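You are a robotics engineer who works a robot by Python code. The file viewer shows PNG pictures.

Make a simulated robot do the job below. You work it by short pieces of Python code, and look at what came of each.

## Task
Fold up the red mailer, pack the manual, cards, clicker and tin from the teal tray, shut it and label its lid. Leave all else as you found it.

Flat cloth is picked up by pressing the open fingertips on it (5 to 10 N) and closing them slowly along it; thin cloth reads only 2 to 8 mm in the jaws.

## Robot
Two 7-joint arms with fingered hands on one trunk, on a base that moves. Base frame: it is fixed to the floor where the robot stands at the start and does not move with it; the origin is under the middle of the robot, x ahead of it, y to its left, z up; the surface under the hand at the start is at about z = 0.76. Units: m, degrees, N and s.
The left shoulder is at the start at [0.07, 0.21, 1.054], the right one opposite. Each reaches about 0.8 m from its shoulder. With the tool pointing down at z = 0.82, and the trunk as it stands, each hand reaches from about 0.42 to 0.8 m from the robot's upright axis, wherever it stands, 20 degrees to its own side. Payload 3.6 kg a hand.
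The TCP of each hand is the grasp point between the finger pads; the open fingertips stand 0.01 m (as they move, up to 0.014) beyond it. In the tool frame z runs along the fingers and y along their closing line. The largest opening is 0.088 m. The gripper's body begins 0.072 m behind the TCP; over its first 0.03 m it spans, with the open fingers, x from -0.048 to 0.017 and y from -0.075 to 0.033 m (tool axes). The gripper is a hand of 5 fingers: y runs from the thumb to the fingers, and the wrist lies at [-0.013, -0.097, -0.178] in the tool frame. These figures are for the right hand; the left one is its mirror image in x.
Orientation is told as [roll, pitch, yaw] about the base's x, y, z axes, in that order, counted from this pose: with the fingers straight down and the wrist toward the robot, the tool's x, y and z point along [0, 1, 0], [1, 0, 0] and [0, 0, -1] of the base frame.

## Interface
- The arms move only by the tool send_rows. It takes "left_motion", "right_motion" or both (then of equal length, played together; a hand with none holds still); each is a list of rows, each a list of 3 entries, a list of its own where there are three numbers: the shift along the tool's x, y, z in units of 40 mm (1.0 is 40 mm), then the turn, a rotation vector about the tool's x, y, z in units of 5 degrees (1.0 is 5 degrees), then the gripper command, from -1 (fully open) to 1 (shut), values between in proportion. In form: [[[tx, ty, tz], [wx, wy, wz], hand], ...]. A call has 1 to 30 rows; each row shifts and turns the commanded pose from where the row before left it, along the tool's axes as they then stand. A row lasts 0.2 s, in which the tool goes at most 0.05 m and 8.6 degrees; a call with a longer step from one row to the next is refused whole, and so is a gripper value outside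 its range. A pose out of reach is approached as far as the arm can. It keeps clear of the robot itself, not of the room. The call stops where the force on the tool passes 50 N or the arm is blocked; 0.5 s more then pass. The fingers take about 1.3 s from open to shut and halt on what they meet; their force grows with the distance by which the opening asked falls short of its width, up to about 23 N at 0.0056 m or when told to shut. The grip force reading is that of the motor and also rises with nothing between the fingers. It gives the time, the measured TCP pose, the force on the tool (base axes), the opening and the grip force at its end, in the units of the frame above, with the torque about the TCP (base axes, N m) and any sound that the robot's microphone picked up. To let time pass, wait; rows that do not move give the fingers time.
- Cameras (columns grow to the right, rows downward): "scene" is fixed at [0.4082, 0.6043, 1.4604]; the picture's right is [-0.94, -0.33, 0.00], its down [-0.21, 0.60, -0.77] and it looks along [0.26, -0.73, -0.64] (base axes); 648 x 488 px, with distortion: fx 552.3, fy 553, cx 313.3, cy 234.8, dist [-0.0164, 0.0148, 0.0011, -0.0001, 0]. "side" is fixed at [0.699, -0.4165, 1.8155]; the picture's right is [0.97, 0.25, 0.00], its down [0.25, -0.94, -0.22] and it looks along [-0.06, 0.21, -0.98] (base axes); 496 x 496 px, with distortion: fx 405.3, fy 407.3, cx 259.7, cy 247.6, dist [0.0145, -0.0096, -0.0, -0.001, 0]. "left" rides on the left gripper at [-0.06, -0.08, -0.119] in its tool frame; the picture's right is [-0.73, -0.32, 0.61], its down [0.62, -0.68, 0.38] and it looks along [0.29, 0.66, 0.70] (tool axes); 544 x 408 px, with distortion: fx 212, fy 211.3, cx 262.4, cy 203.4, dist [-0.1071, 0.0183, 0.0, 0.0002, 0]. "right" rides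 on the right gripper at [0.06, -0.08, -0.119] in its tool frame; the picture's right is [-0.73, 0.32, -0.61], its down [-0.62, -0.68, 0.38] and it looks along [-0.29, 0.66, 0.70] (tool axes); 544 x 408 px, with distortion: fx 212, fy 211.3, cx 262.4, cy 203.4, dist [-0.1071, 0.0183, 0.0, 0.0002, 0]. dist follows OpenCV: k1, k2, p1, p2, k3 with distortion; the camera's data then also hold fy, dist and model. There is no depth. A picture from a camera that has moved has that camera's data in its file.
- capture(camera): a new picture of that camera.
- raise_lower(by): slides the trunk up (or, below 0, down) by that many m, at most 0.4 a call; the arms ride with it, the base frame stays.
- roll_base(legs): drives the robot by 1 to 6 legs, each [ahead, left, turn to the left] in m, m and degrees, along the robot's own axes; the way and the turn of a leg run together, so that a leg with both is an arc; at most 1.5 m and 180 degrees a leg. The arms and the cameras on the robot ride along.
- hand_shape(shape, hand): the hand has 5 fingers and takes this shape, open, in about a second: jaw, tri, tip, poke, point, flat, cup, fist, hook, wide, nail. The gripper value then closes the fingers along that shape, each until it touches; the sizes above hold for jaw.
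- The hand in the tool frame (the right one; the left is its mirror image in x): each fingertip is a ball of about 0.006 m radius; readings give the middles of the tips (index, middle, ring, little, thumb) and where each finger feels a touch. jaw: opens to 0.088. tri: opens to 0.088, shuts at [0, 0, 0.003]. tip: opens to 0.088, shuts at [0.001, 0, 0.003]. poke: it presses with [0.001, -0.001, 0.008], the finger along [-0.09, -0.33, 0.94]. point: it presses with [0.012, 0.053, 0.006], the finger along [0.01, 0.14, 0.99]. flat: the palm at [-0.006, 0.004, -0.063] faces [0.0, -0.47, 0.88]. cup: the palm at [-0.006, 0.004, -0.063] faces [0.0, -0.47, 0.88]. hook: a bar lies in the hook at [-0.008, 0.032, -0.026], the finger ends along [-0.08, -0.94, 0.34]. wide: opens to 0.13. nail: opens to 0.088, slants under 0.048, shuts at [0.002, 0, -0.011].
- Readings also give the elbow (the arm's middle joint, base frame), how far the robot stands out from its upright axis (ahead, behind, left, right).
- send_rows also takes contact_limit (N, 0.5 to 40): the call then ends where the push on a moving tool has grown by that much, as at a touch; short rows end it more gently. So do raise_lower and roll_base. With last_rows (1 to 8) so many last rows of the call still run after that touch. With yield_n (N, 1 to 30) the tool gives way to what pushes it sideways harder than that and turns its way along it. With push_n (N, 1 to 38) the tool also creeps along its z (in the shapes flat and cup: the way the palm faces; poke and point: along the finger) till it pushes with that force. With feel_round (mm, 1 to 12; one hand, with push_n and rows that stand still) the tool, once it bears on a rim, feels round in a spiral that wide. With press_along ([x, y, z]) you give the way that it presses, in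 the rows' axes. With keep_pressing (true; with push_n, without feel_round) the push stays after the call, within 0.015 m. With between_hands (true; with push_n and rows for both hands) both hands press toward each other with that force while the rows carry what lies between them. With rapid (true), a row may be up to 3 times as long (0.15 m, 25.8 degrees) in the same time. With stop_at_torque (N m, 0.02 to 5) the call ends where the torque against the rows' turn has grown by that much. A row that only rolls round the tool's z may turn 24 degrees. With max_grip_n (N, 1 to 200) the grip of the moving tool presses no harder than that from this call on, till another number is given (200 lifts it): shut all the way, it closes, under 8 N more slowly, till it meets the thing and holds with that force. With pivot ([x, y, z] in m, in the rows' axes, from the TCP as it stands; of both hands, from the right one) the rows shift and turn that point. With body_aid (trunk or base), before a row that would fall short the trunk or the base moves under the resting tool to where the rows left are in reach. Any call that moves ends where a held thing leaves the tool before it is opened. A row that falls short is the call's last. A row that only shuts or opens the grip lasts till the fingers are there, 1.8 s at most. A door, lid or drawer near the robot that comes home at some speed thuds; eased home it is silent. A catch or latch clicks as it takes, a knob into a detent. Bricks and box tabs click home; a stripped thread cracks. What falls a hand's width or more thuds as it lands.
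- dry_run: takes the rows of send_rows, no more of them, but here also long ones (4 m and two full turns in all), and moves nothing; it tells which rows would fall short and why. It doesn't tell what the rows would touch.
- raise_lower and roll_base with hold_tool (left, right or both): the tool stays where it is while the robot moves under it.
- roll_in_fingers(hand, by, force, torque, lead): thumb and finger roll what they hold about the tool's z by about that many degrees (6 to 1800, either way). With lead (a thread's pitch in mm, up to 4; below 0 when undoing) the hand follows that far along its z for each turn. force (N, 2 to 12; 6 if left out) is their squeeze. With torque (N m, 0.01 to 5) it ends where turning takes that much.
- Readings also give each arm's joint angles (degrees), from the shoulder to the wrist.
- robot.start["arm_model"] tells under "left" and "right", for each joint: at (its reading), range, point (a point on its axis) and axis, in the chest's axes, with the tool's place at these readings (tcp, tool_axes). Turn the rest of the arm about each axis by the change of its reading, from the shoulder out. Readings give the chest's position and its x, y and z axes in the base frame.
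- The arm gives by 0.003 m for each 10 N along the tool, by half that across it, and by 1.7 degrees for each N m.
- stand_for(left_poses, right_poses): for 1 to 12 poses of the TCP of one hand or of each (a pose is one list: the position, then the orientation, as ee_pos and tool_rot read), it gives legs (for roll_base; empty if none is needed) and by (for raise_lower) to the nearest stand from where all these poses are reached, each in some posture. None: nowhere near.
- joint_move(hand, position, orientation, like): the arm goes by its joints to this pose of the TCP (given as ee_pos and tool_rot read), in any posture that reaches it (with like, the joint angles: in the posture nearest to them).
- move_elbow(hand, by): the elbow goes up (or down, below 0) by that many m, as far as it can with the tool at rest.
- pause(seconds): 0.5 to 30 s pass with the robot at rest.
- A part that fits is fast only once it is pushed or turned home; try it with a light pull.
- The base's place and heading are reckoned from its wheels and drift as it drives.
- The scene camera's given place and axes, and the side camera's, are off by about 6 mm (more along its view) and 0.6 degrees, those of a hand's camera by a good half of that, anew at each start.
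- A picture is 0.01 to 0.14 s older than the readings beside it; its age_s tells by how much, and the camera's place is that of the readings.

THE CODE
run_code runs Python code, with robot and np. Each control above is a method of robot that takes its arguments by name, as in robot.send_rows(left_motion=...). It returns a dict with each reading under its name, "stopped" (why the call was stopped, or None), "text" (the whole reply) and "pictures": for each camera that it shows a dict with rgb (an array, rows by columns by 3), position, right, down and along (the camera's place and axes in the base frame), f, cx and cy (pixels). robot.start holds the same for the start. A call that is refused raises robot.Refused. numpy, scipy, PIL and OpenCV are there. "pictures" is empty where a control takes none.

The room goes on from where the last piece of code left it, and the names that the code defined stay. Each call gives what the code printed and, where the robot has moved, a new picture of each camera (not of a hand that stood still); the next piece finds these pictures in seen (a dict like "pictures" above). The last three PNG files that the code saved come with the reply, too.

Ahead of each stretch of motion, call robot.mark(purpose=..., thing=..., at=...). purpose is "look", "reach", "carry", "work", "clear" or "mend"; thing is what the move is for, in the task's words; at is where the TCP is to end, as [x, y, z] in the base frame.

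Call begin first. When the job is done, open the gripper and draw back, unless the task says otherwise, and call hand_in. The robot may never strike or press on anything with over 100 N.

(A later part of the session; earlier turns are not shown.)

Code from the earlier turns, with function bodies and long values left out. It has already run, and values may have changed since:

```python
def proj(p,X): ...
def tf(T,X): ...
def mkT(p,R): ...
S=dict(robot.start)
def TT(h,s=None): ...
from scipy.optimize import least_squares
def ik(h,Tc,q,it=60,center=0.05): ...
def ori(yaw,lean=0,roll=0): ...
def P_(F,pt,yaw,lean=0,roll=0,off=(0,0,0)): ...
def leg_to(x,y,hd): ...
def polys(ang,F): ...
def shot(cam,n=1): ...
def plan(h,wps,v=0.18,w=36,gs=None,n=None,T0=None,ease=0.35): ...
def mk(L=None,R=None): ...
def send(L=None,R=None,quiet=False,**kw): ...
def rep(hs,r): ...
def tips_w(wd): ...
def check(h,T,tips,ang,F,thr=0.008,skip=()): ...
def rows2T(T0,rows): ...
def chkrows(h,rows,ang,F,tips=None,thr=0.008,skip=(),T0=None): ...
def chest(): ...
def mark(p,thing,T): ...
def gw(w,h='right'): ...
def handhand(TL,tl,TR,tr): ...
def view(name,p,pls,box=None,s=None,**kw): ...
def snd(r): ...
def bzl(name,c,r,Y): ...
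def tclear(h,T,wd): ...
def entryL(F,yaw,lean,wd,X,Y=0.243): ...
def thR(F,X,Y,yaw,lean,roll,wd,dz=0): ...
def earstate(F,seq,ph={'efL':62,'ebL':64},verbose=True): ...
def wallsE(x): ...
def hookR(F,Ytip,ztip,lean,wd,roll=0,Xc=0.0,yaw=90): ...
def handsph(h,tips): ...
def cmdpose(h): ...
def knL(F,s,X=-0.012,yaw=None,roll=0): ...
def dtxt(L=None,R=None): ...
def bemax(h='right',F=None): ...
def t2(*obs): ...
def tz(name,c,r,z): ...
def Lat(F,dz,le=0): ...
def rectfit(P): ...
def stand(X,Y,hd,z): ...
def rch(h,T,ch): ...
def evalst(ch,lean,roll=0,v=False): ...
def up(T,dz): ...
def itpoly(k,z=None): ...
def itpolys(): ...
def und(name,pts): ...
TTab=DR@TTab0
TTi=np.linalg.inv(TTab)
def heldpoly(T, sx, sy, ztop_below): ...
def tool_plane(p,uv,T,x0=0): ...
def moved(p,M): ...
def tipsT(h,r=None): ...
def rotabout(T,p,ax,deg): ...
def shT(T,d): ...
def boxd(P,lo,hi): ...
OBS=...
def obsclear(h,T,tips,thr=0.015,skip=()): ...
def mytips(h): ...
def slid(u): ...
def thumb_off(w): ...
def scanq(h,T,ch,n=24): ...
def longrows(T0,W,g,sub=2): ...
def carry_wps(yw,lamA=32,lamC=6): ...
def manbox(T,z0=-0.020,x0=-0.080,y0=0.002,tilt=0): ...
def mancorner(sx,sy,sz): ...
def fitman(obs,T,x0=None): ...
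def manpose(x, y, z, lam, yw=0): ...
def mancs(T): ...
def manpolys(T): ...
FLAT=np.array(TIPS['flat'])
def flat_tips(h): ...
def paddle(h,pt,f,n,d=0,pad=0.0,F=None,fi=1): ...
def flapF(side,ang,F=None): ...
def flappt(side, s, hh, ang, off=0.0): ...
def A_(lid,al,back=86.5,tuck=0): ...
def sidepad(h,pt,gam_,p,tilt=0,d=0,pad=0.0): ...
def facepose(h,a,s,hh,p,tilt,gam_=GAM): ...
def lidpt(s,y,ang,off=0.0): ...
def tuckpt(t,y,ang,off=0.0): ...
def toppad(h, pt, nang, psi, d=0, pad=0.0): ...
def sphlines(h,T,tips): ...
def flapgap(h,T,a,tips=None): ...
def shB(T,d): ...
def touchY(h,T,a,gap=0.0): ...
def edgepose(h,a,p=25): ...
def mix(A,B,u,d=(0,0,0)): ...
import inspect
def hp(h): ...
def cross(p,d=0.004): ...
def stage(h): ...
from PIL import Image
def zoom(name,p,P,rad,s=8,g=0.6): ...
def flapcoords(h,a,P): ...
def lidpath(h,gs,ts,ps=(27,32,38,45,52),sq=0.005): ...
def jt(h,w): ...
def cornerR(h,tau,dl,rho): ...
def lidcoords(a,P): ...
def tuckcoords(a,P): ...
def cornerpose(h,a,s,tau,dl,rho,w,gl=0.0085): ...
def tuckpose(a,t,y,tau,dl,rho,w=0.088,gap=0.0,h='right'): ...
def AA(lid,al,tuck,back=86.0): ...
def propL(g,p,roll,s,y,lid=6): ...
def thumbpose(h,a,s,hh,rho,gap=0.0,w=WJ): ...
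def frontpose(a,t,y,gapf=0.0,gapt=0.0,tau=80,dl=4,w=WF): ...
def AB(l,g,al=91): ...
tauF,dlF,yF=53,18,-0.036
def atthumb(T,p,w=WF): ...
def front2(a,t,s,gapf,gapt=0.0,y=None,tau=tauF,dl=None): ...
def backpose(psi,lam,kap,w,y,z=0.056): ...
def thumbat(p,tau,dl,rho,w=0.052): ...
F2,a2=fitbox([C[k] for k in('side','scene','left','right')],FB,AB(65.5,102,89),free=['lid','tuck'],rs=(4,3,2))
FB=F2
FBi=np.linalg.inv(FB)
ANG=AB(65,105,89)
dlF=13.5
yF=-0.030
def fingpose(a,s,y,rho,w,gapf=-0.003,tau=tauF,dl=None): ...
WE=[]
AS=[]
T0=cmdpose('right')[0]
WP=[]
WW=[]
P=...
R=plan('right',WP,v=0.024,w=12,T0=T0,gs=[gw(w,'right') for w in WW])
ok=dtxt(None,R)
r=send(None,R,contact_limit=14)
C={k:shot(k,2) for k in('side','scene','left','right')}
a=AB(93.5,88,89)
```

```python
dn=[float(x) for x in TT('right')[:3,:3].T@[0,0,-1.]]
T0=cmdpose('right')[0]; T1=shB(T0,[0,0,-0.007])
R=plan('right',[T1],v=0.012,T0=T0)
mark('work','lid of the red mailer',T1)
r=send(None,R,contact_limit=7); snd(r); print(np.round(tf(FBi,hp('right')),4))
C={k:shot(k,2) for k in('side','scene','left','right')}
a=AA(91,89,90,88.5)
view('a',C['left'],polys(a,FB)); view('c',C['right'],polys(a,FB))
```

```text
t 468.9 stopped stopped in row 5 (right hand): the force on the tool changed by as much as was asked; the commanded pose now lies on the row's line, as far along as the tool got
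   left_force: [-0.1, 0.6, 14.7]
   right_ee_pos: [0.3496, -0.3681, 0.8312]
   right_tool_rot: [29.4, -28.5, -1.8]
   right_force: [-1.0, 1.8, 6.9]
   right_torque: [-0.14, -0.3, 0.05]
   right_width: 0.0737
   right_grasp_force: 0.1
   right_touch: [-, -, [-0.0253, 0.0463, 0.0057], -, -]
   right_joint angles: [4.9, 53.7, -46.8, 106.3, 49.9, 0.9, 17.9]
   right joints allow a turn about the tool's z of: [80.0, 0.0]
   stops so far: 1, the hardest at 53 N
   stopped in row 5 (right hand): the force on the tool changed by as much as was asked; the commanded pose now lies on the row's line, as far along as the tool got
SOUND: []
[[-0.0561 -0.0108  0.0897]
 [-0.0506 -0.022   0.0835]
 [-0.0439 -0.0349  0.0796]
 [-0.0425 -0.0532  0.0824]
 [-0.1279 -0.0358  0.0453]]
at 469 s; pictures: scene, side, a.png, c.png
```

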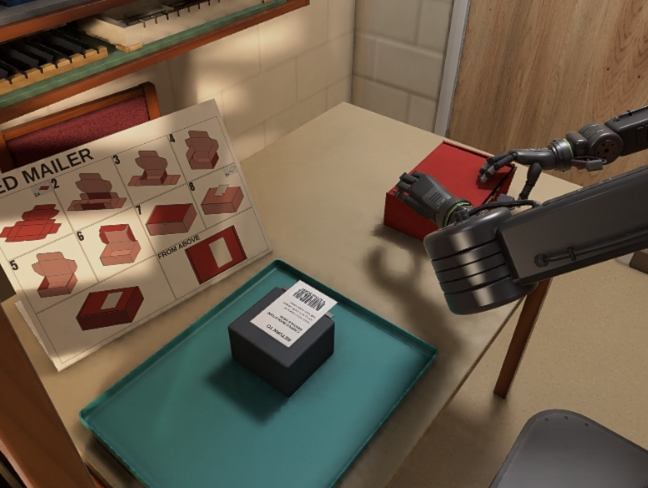

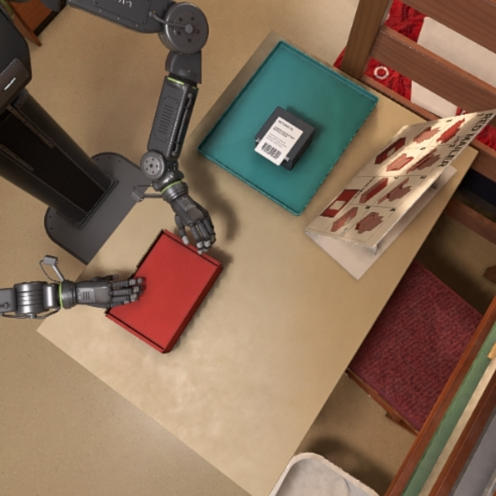

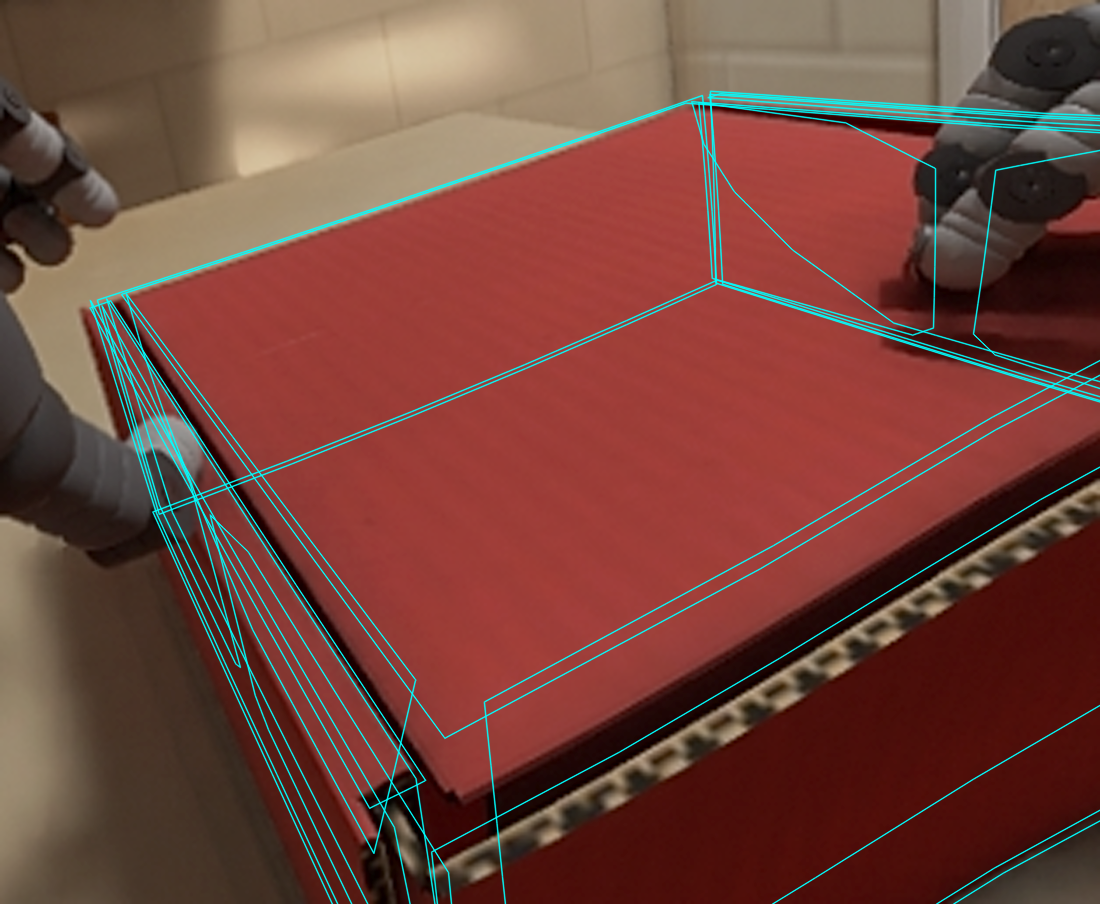

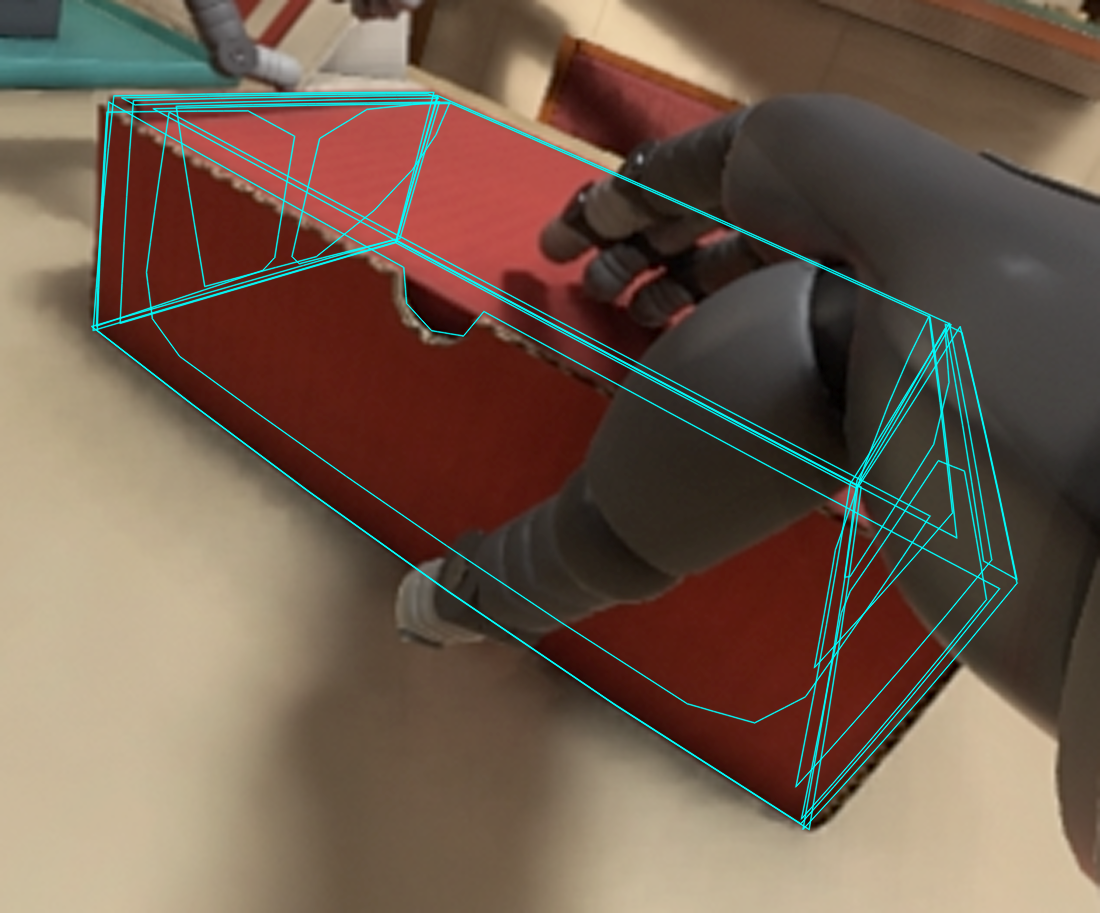

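```python
Ps=shot('scene',8); Pd=shot('side',8)
def crop(p,box,s,g=1.0):
    im=(255*(p['rgb']/255.)**g).astype(np.uint8); x0,y0,x1,y1=box
    return Image.fromarray(im).crop(box).resize((int((x1-x0)*s),int((y1-y0)*s)),Image.LANCZOS)
crop(Ps,(60,150,280,350),5).save('a.png'); crop(Ps,(215,265,350,400),7,0.7).save('b.png'); crop(Pd,(240,95,330,185),10,0.7).save('c.png')
print(np.round(TTi@FB,4)); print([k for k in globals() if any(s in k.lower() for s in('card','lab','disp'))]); print(OBS.keys())
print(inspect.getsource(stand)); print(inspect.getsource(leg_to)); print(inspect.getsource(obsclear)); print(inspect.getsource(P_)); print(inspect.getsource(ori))
```

```text
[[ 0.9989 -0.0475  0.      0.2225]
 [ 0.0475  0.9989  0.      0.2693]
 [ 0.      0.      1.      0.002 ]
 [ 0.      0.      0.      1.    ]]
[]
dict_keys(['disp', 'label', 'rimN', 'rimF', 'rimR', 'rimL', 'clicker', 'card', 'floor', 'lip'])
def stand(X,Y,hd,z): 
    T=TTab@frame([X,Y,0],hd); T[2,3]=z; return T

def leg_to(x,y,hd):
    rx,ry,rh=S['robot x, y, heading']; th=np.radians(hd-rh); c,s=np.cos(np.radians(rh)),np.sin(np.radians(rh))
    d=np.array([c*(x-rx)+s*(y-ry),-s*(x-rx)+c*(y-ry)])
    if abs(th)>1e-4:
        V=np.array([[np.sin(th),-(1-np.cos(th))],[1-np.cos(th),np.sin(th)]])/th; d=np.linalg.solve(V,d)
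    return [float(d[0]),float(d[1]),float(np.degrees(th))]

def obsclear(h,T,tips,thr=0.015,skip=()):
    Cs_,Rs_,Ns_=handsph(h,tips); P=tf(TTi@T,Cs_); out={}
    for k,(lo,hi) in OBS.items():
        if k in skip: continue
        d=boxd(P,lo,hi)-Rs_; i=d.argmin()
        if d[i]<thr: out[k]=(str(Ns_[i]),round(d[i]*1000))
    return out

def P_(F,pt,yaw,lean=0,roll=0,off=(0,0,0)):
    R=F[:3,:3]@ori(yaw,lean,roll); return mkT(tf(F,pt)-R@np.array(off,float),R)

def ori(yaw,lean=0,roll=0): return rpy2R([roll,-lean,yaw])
at 469 s; pictures: a.png, b.png, c.png
```

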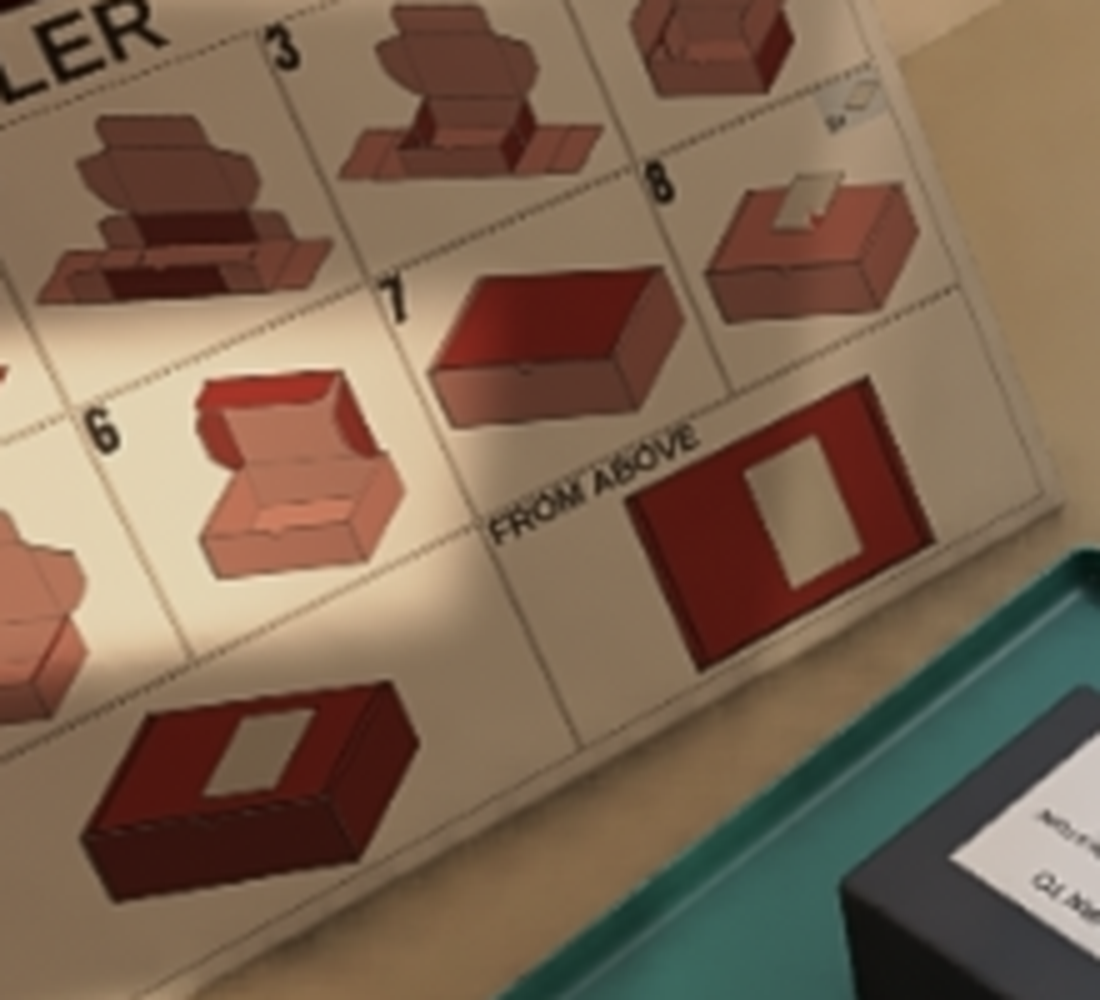

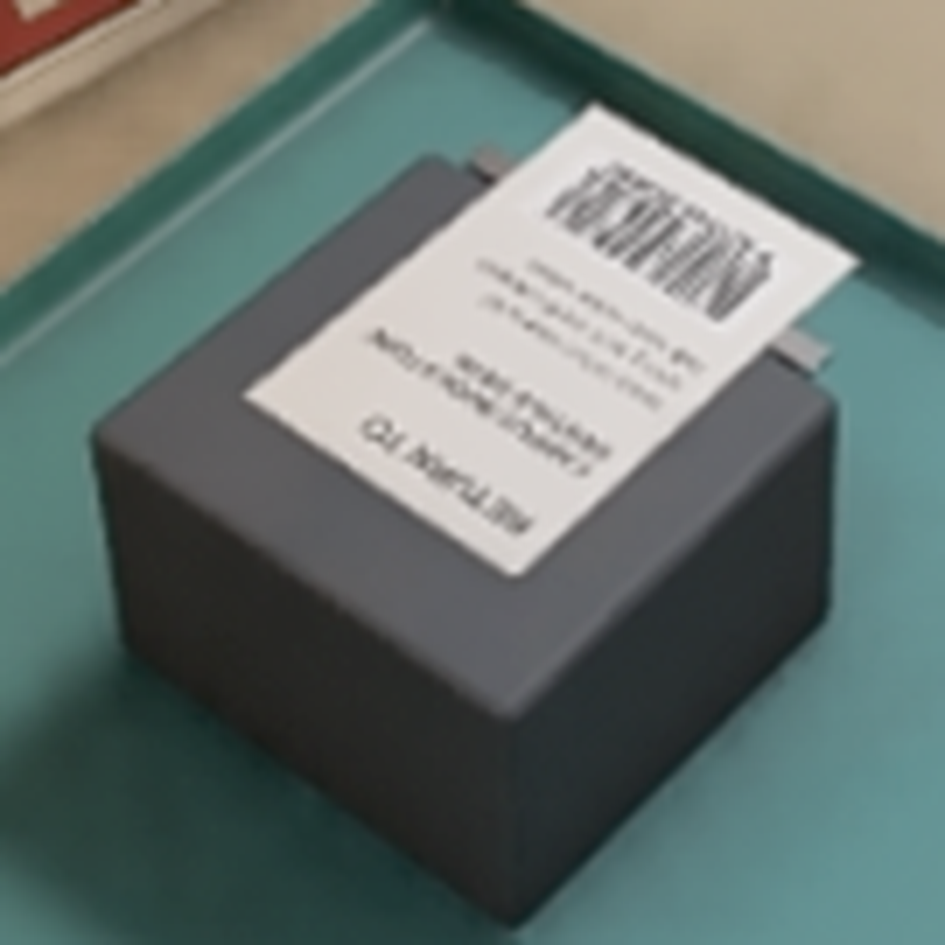

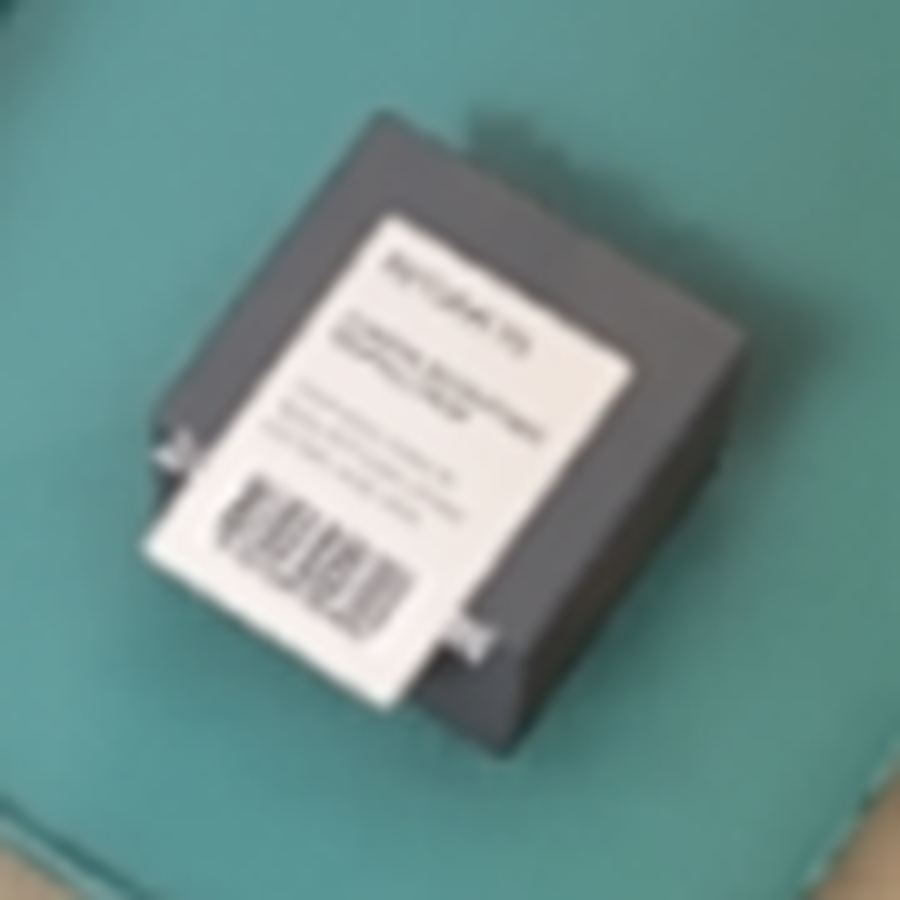

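```python
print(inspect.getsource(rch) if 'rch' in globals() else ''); 
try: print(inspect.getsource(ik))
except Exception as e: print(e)
print(np.round(TTi@chest(),3)); print(OBS)
def pickT(lam,dz=0,dy=0): return P_(TTab,[0.235,0.698+dy,0.0785+dz],90,lam)
def placeT(lam,dz=0,dx=0): return P_(FB,[-0.048+dx,-0.0196,0.092+dz],0,lam)
import time; t0=time.time()
for X,Y,hd,z in((-0.30,0.45,0,1.09),(-0.33,0.45,15,1.09),(-0.36,0.45,25,1.09),(-0.33,0.50,10,1.09),(-0.30,0.37,0,1.09),(-0.33,0.40,25,1.09),(-0.36,0.52,15,1.05),(-0.32,0.55,0,1.05),(-0.35,0.58,0,1.02)):
    ch=stand(X,Y,hd,z)
    print((X,Y,hd,z),[ (lambda o:o[0][0] if o else None)(scanq('right',T,ch,8)) for T in(pickT(58),pickT(58,0.06),placeT(58,0.05),placeT(55))])
print(time.time()-t0)
```

```text
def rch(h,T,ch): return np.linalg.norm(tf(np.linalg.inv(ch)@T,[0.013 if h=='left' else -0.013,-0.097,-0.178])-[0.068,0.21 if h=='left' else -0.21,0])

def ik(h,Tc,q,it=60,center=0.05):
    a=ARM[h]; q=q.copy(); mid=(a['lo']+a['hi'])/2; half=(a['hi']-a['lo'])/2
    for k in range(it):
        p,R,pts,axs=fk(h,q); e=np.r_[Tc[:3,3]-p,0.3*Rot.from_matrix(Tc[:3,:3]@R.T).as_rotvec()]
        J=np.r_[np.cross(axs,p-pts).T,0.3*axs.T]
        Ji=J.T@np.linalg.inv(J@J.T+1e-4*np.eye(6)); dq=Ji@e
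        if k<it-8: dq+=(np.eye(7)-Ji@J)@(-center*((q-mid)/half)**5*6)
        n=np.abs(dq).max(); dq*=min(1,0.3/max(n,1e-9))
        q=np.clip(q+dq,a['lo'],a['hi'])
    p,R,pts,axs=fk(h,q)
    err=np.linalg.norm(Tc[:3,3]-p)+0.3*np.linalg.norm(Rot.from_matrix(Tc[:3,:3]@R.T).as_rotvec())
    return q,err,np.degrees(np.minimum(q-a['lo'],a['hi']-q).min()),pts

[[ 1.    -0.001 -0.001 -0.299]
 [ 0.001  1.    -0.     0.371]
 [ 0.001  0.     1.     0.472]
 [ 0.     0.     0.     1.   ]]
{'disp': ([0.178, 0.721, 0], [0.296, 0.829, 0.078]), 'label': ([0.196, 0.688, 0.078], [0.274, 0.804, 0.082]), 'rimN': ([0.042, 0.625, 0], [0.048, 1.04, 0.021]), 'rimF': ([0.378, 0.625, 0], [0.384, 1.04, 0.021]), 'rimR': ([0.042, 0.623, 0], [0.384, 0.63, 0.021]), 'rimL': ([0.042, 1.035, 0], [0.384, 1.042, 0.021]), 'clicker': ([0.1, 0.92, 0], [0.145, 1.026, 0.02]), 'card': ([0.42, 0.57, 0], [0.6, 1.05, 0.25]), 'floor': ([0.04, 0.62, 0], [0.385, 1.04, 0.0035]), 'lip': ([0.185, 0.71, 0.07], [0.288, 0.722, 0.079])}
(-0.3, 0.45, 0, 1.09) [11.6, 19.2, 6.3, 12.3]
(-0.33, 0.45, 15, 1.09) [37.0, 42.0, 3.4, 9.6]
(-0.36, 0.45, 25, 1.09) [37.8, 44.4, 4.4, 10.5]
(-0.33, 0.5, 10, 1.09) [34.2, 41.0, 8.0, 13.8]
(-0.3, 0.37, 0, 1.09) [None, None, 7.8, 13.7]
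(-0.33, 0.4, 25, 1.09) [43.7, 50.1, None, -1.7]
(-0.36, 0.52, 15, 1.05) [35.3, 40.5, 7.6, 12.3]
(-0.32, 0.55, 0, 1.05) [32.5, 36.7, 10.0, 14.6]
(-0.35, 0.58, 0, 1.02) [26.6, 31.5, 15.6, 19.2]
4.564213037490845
at 469 s; pictures: none, as the robot has not moved
```

```python
def pressL(x,y,g=65,p=25,z=0.083):
    g_,p_=np.radians([g,p]); f=np.array([np.cos(p_)*np.cos(g_),-np.cos(p_)*np.sin(g_),-np.sin(p_)])
    return paddle('left',[x,y,z],f,[0,0,-1.])
mm=lambda h,T,ch:(lambda o:o[0][0] if o else None)(scanq(h,T,ch,8))
for X,Y,hd,z in((-0.33,0.50,5,1.05),(-0.33,0.50,5,1.00),(-0.35,0.52,8,1.02),(-0.33,0.53,0,1.02),(-0.31,0.50,0,1.02),(-0.31,0.55,-8,1.02),(-0.33,0.53,0,0.98),(-0.36,0.50,12,1.0)):
    ch=stand(X,Y,hd,z)
    print((X,Y,hd,z),[mm('right',T,ch) for T in(pickT(58),pickT(58,0.06),placeT(58,0.05),placeT(52))],[mm('left',T,ch) for T in(pressL(0.04,-0.02,55),pressL(0.04,-0.04,70),pressL(-0.05,-0.04,70))],round(rch('right',pickT(58),ch),3),round(rch('right',placeT(52),ch),3),round(rch('left',pressL(0.04,-0.04,70),ch),3))
ch=stand(-0.33,0.53,0,1.02); print(scanq('right',pickT(58),ch,20),scanq('right',placeT(52),ch,20)); print(S['right_joint angles'])
```

```text
(-0.33, 0.5, 5, 1.05) [31.5, 35.5, 5.5, 9.2] [14.1, 10.0, 17.0] 0.567 0.283 0.564
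(-0.33, 0.5, 5, 1.0) [35.0, 37.4, 1.0, 3.8] [14.7, 10.4, 17.7] 0.551 0.257 0.562
(-0.35, 0.52, 8, 1.02) [35.4, 40.0, 6.0, 9.1] [3.2, None, 8.7] 0.557 0.282 0.601
(-0.33, 0.53, 0, 1.02) [29.7, 33.0, 7.4, 10.5] [16.1, 12.5, 18.4] 0.565 0.289 0.561
(-0.31, 0.5, 0, 1.02) [28.2, 31.0, 1.8, 5.0] [23.1, 21.3, 23.5] 0.558 0.263 0.527
(-0.31, 0.55, -8, 1.02) [22.2, 25.5, 10.2, 13.2] [24.9, 24.0, 26.0] 0.57 0.301 0.528
(-0.33, 0.53, 0, 0.98) [32.1, 34.2, 4.8, 7.0] [16.3, 12.5, 18.8] 0.555 0.273 0.561
(-0.36, 0.5, 12, 1.0) [38.2, 42.2, 2.9, 5.6] [None, None, 6.1] 0.552 0.266 0.613
[(29.7, [73.0, 7.0, -94.0, 51.0, 12.0, 48.0, 65.0])] [(10.5, [67.0, 83.0, -97.0, 134.0, 144.0, 54.0, -67.0])]
[4.9, 53.7, -46.8, 106.3, 49.9, 0.9, 17.9]
at 469 s; pictures: none, as the robot has not moved
```

```python
ST1=stand(-0.33,0.55,-5,1.04); CH=chest(); D1=CH@np.linalg.inv(ST1)
print([mm('right',T,ST1) for T in(pickT(58),pickT(58,0.11,0.03),placeT(58,0.07),placeT(55))],[mm('left',T,ST1) for T in(pressL(0.04,-0.02,55),pressL(0.04,-0.04,70))])
TfR=pickT(58,0.03,-0.055)
g_,p_=np.radians([50,35]); f=np.array([np.cos(p_)*np.cos(g_),-np.cos(p_)*np.sin(g_),-np.sin(p_)])
TfL=paddle('left',[0.17,0.76,0.235],f,[0,0,-1.],F=TTab)
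print(mm('left',TfL,ST1),rch('left',TfL,ST1),np.round((TTi@TfL)[:3,3],3),handhand(TfL,FLAT,pickT(58,0.11,0.03),tips_w(0.0)))
TrR=D1@TfR; TrL=D1@TfL; print(np.round((TTi@TrR)[:3,3],3),np.round((TTi@TrL)[:3,3],3))
T0R=cmdpose('right')[0]; T0L=cmdpose('left')[0]
ANG=AA(91,89,90,89)
uR=shB(T0R,[-0.002,0,0.03]); uL=shB(T0L,[0,0.004,0.03])
WR=[uR,mix(uR,TrR,0.4,(0,-0.02,0.03)),TrR]; WL=[uL,mix(uL,TrL,0.5,(0,0.03,0)),TrL]
R=plan('right',WR,v=[0.08,0.2,0.2],w=38,T0=T0R); L=plan('left',WL,v=[0.08,0.2,0.2],w=38,T0=T0L); print(len(L),len(R))
n=max(len(L),len(R)); R=plan('right',WR,v=[0.08,0.2,0.2],w=38,T0=T0R,n=n); L=plan('left',WL,v=[0.08,0.2,0.2],w=38,T0=T0L,n=n)
print(robot.dry_run(left_motion=L,right_motion=R)['text'][:400])
chkrows('right',R,ANG,FB,thr=0.006,T0=T0R); chkrows('left',L,ANG,FB,thr=0.006,T0=T0L)
print([handhand(a_,tips_w(0.052),b_,tips_w(0.074))[0] for a_,b_ in zip(rows2T(T0L,L),rows2T(T0R,R))])
```

```text
[21.2, 22.7, 12.0, 17.9] [19.3, 16.8]
20.4 0.36728634419075784 [0.105 0.823 0.232] (57, 'middle', 'indexP')
[0.256 0.513 0.301] [0.111 0.681 0.424]
15 13
left hand would fall short: row 8, 9, 10, 11, 12, 13, 14, 15 (row 8: joint 3, 5 at its end (1 is at the shoulder); short by 0.02 m and 2.0 degrees; another posture of the arm reaches the last pose; with body_aid the robot looks for a place from which the rows are in reach)
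left fingertips at the last pose, as now bent (base frame): [[0.489, 0.025, 1.178], [0.502, 0.031, 1.179], [0.515, 0.036, 1.18
  chk right 0 {'lid': ('ring', -6)}
  chk right 1 {'lid': ('ring', 3)}
  chk left 0 {'lid': ('thumb', 3), 'efL': ('thumb', 6), 'dustL': ('thumb', 3), 'outL': ('thumb', -6), 'topL': ('thumb', -6), 'inL': ('thumb', -2)}
  chk left 1 {'outL': ('thumb', 5), 'topL': ('thumb', 5)}
[128, 130, 133, 140, 146, 143, 143, 149, 152, 152, 152, 155, 161, 169, 173]
at 469 s; pictures: scene, side
```

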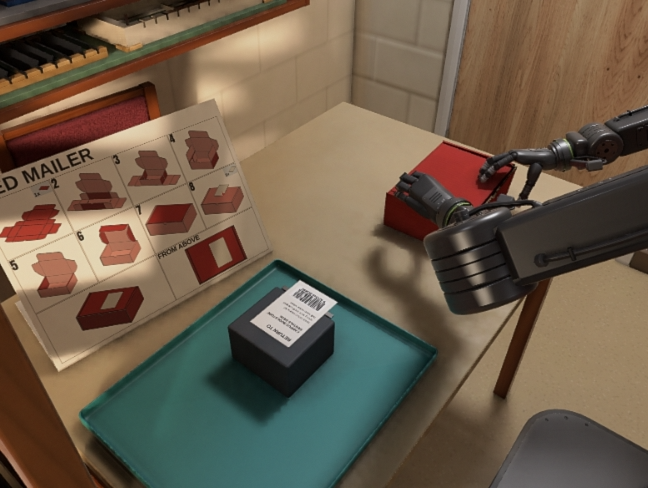

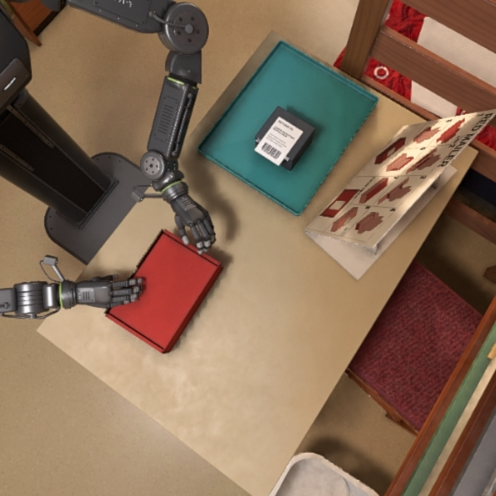

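```python
def dr1(L=None,R=None): return robot.dry_run(**mk(L,R))['text'].split('\n')[0][:160]
cands=[]
for g,p,roll,pt in((70,30,0,(0.19,0.75,0.25)),(60,35,35,(0.20,0.78,0.25)),(80,25,0,(0.17,0.72,0.26)),(65,20,25,(0.21,0.76,0.26))):
    g_,p_=np.radians([g,p]); f=np.array([np.cos(p_)*np.cos(g_),-np.cos(p_)*np.sin(g_),-np.sin(p_)])
    inw=np.array([-np.sin(g_),-np.cos(g_),0]); n=np.array([0,0,-1.])*np.cos(np.radians(roll))+inw*np.sin(np.radians(roll))
    TfL=paddle('left',pt,f,n,F=TTab); TrL=D1@TfL; cands.append(TfL)
    WL=[uL,mix(uL,TrL,0.5,(0,0.03,0)),TrL]
    L=plan('left',WL,v=[0.08,0.2,0.2],w=38,T0=T0L); print(g,p,roll,len(L),dr1(L),handhand(TfL,FLAT,pickT(58,0.11,0.03),tips_w(0.0))[0])
    L2=plan('left',WL+[D1@shB(pressL(0.04,-0.03,65),[0,0.05,0.08]),D1@pressL(0.04,-0.03,65)],T0=T0L,n=30); print('     ',dr1(L2))
R2=plan('right',WR+[D1@T for T in(pickT(58),pickT(58,0.11,0.03),mix(pickT(58,0.11,0.03),placeT(58,0.09),0.5),placeT(58,0.09),placeT(56))],T0=T0R,n=30); print(dr1(None,R2))
```

```text
70 30 0 15 left hand would fall short: row 9, 10, 11, 12, 13, 14, 15 (row 9: joint 3, 5 at its end (1 is at the shoulder); short by 0.027 m and 4.0 degrees; another postur 41
      left hand would fall short: row 8, 9, 10, 11, 12, 13, 25, 26, 27, 28, 29, 30 (row 8: joint 3, 5 at its end (1 is at the shoulder); short by 0.021 m and 3.0 degr
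60 35 35 15 left hand would fall short: row 8, 9, 10, 11, 12, 13, 14, 15 (row 8: joint 3, 5 at its end (1 is at the shoulder); short by 0.014 m and 2.0 degrees; another pos 57
      left hand would fall short: row 7, 8, 9, 10, 11, 12, 13, 14, 15, 16, 17, 18, 19, 20, 21, 22, 23 (row 7: joint 3, 5 at its end (1 is at the shoulder); short by 0
80 25 0 15 every row is in reach 44
      every row is in reach
65 20 25 15 every row is in reach 42
      every row is in reach
every row is in reach
at 469 s; pictures: scene, side
```

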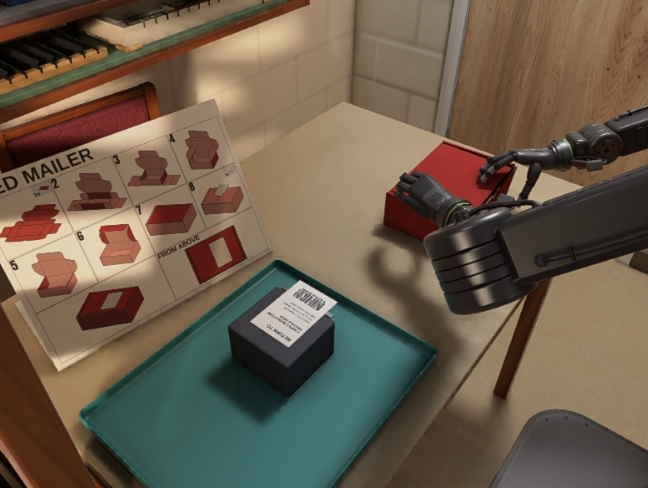

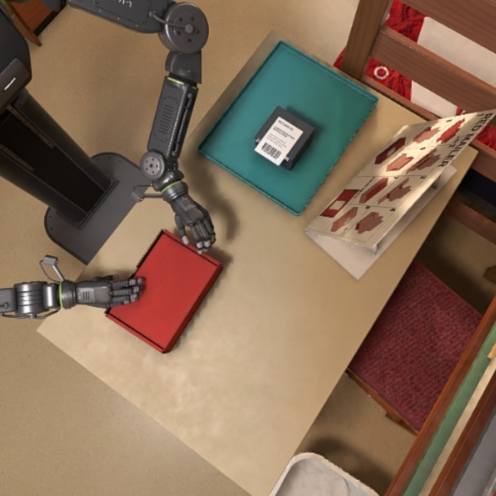

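```python
TfL=shT(cands[2],[0,0.02,0.005]); TrL=D1@TfL
WL=[uL,mix(uL,TrL,0.5,(0,0.03,0)),TrL]
n=16; R=plan('right',WR,v=[0.08,0.2,0.2],w=38,T0=T0R,n=n); L=plan('left',WL,v=[0.08,0.2,0.2],w=38,T0=T0L,n=n)
ok=dr1(L,R); print(ok); assert ok.startswith('every')
mark('clear','lid of the red mailer',TrR)
r=send(L,R); snd(r); print(np.round(tf(TTi,np.array([S['left_elbow'],S['right_elbow']])),3))
C={k:shot(k,3) for k in('side','scene','left','right')}
view('a',C['side'],polys(ANG,FB)); view('b',C['scene'],polys(ANG,FB))
```

```text
every row is in reach
t 473.3 stopped None
   left_ee_pos: [0.5205, 0.0464, 1.1993]
   left_tool_rot: [0.3, -3.1, -95.1]
   left_force: [0.0, -0.6, -0.7]
   left_torque: [0.01, -0.03, 0.01]
   left_width: 0.0524
   left_grasp_force: 0.1
   left_joint angles: [134.7, 74.1, -117.8, 97.8, 134.6, -78.3, -52.1]
   right_ee_pos: [0.5647, -0.1521, 1.0601]
   right_tool_rot: [2.1, -58.0, 73.1]
   right_force: [0.0, -1.1, 1.0]
   right_torque: [-0.01, 0.0, 0.0]
   right_width: 0.0737
   right_grasp_force: 0.0
   right_joint angles: [79.9, 9.7, -105.6, 53.9, 23.7, 54.7, 62.3]
   left joints allow a turn about the tool's z of: [10.0, -110.0]
   right joints allow a turn about the tool's z of: [200.0, -20.0]
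   stops so far: 1, the hardest at 53 N
SOUND: []
[[-0.14   0.871  0.54 ]
 [ 0.074  0.137  0.408]]
at 473 s; pictures: scene, right, left, side, a.png, b.png
```

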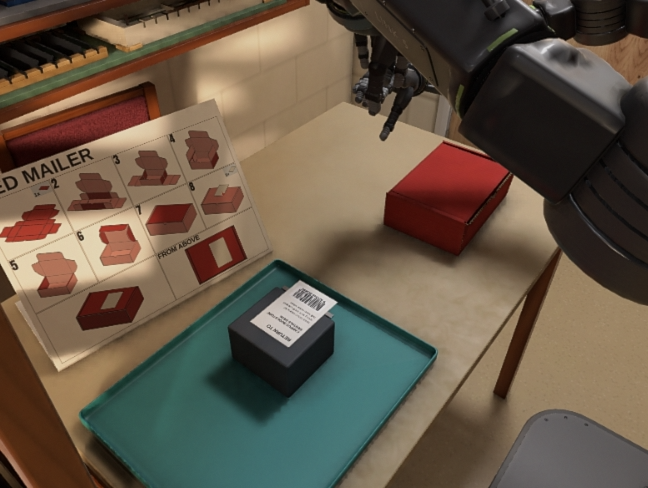

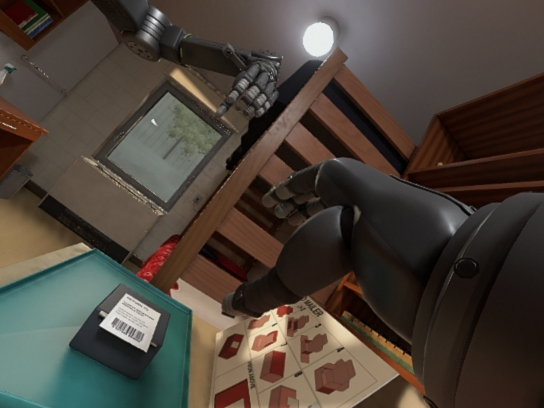

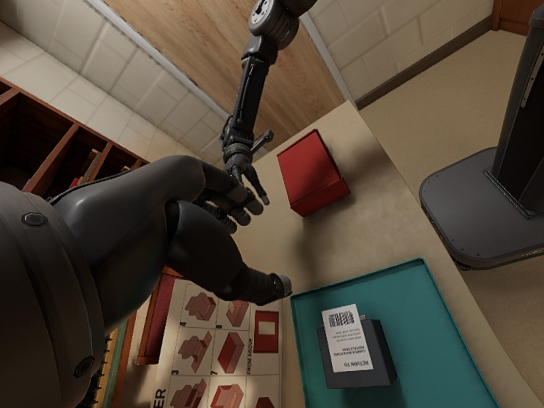

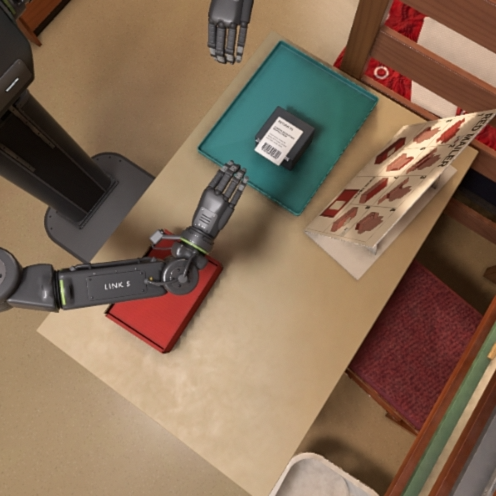

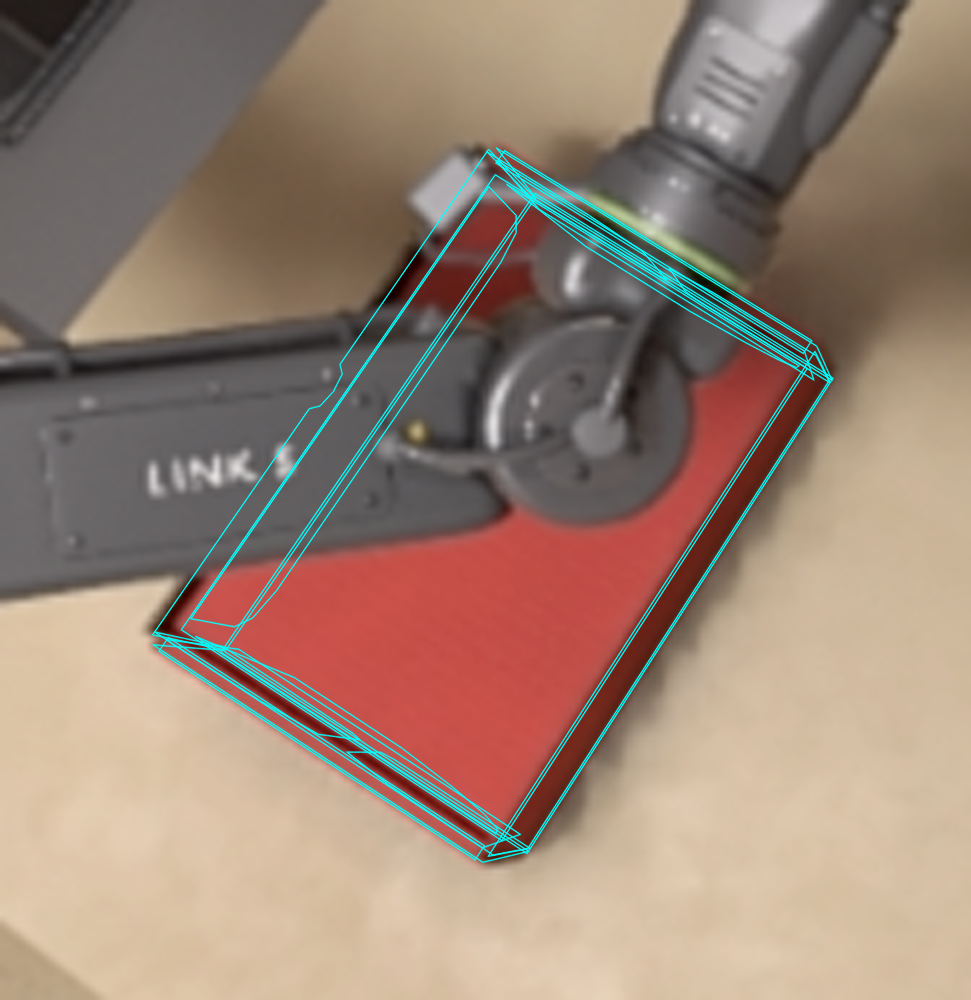

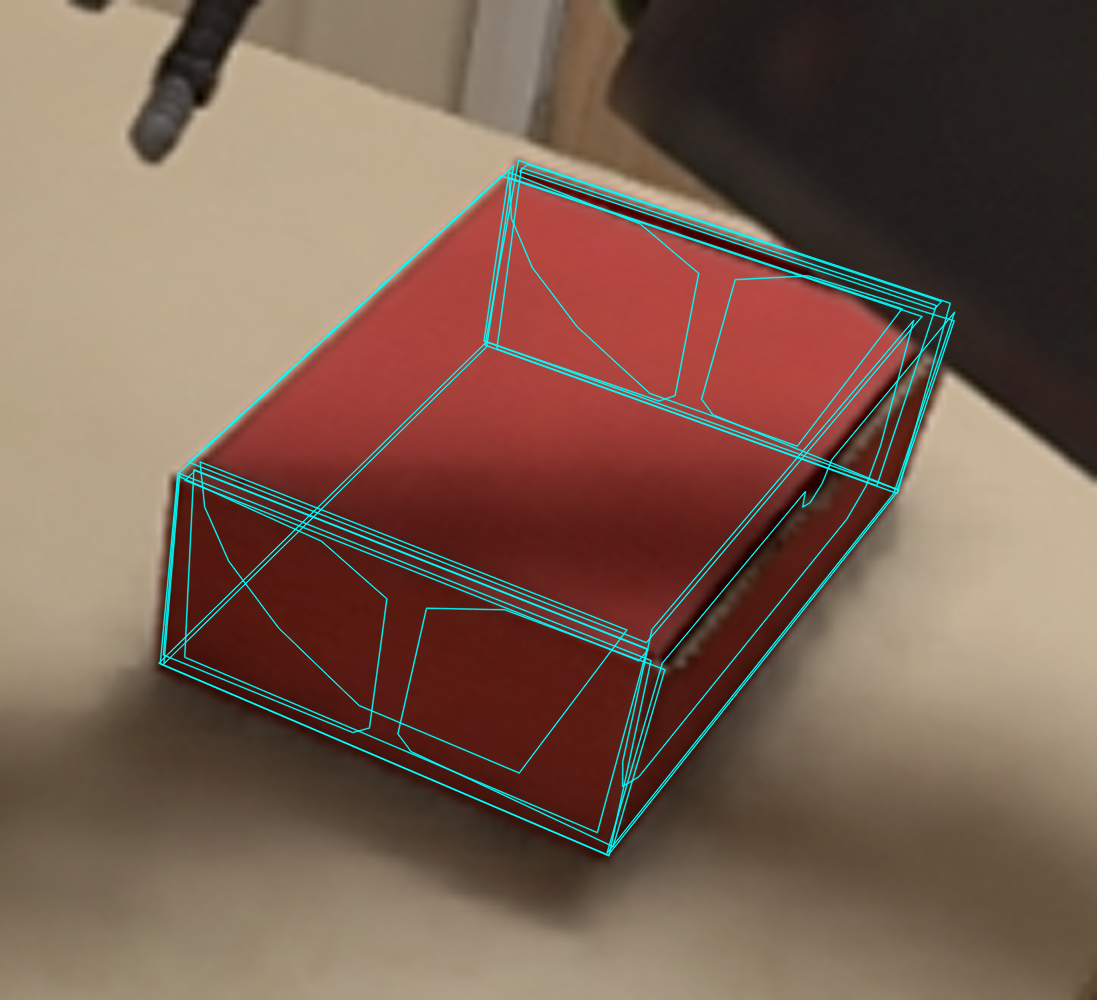

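```python
REF={k:shot(k,4) for k in('side','scene','left','right')}
def cv(name,p,P,rad,s):
    u=proj(p,np.array([P]))[0]; box=(int(u[0]-rad),int(u[1]-rad),int(u[0]+rad),int(u[1]+rad))
    LB=tf(TTab,np.array([[0.196,0.688,0.0785],[0.274,0.688,0.0785],[0.274,0.804,0.081],[0.196,0.804,0.081]]))
    view(name,p,[LB],box=box,s=s)
c0=tf(TTab,np.array([0.235,0.75,0.07]))
cv('a',REF['left'],c0,50,10); cv('b',REF['right'],c0,55,9); cv('c',REF['side'],c0,40,12)
```

```text
at 473 s; pictures: a.png, b.png, c.png
```

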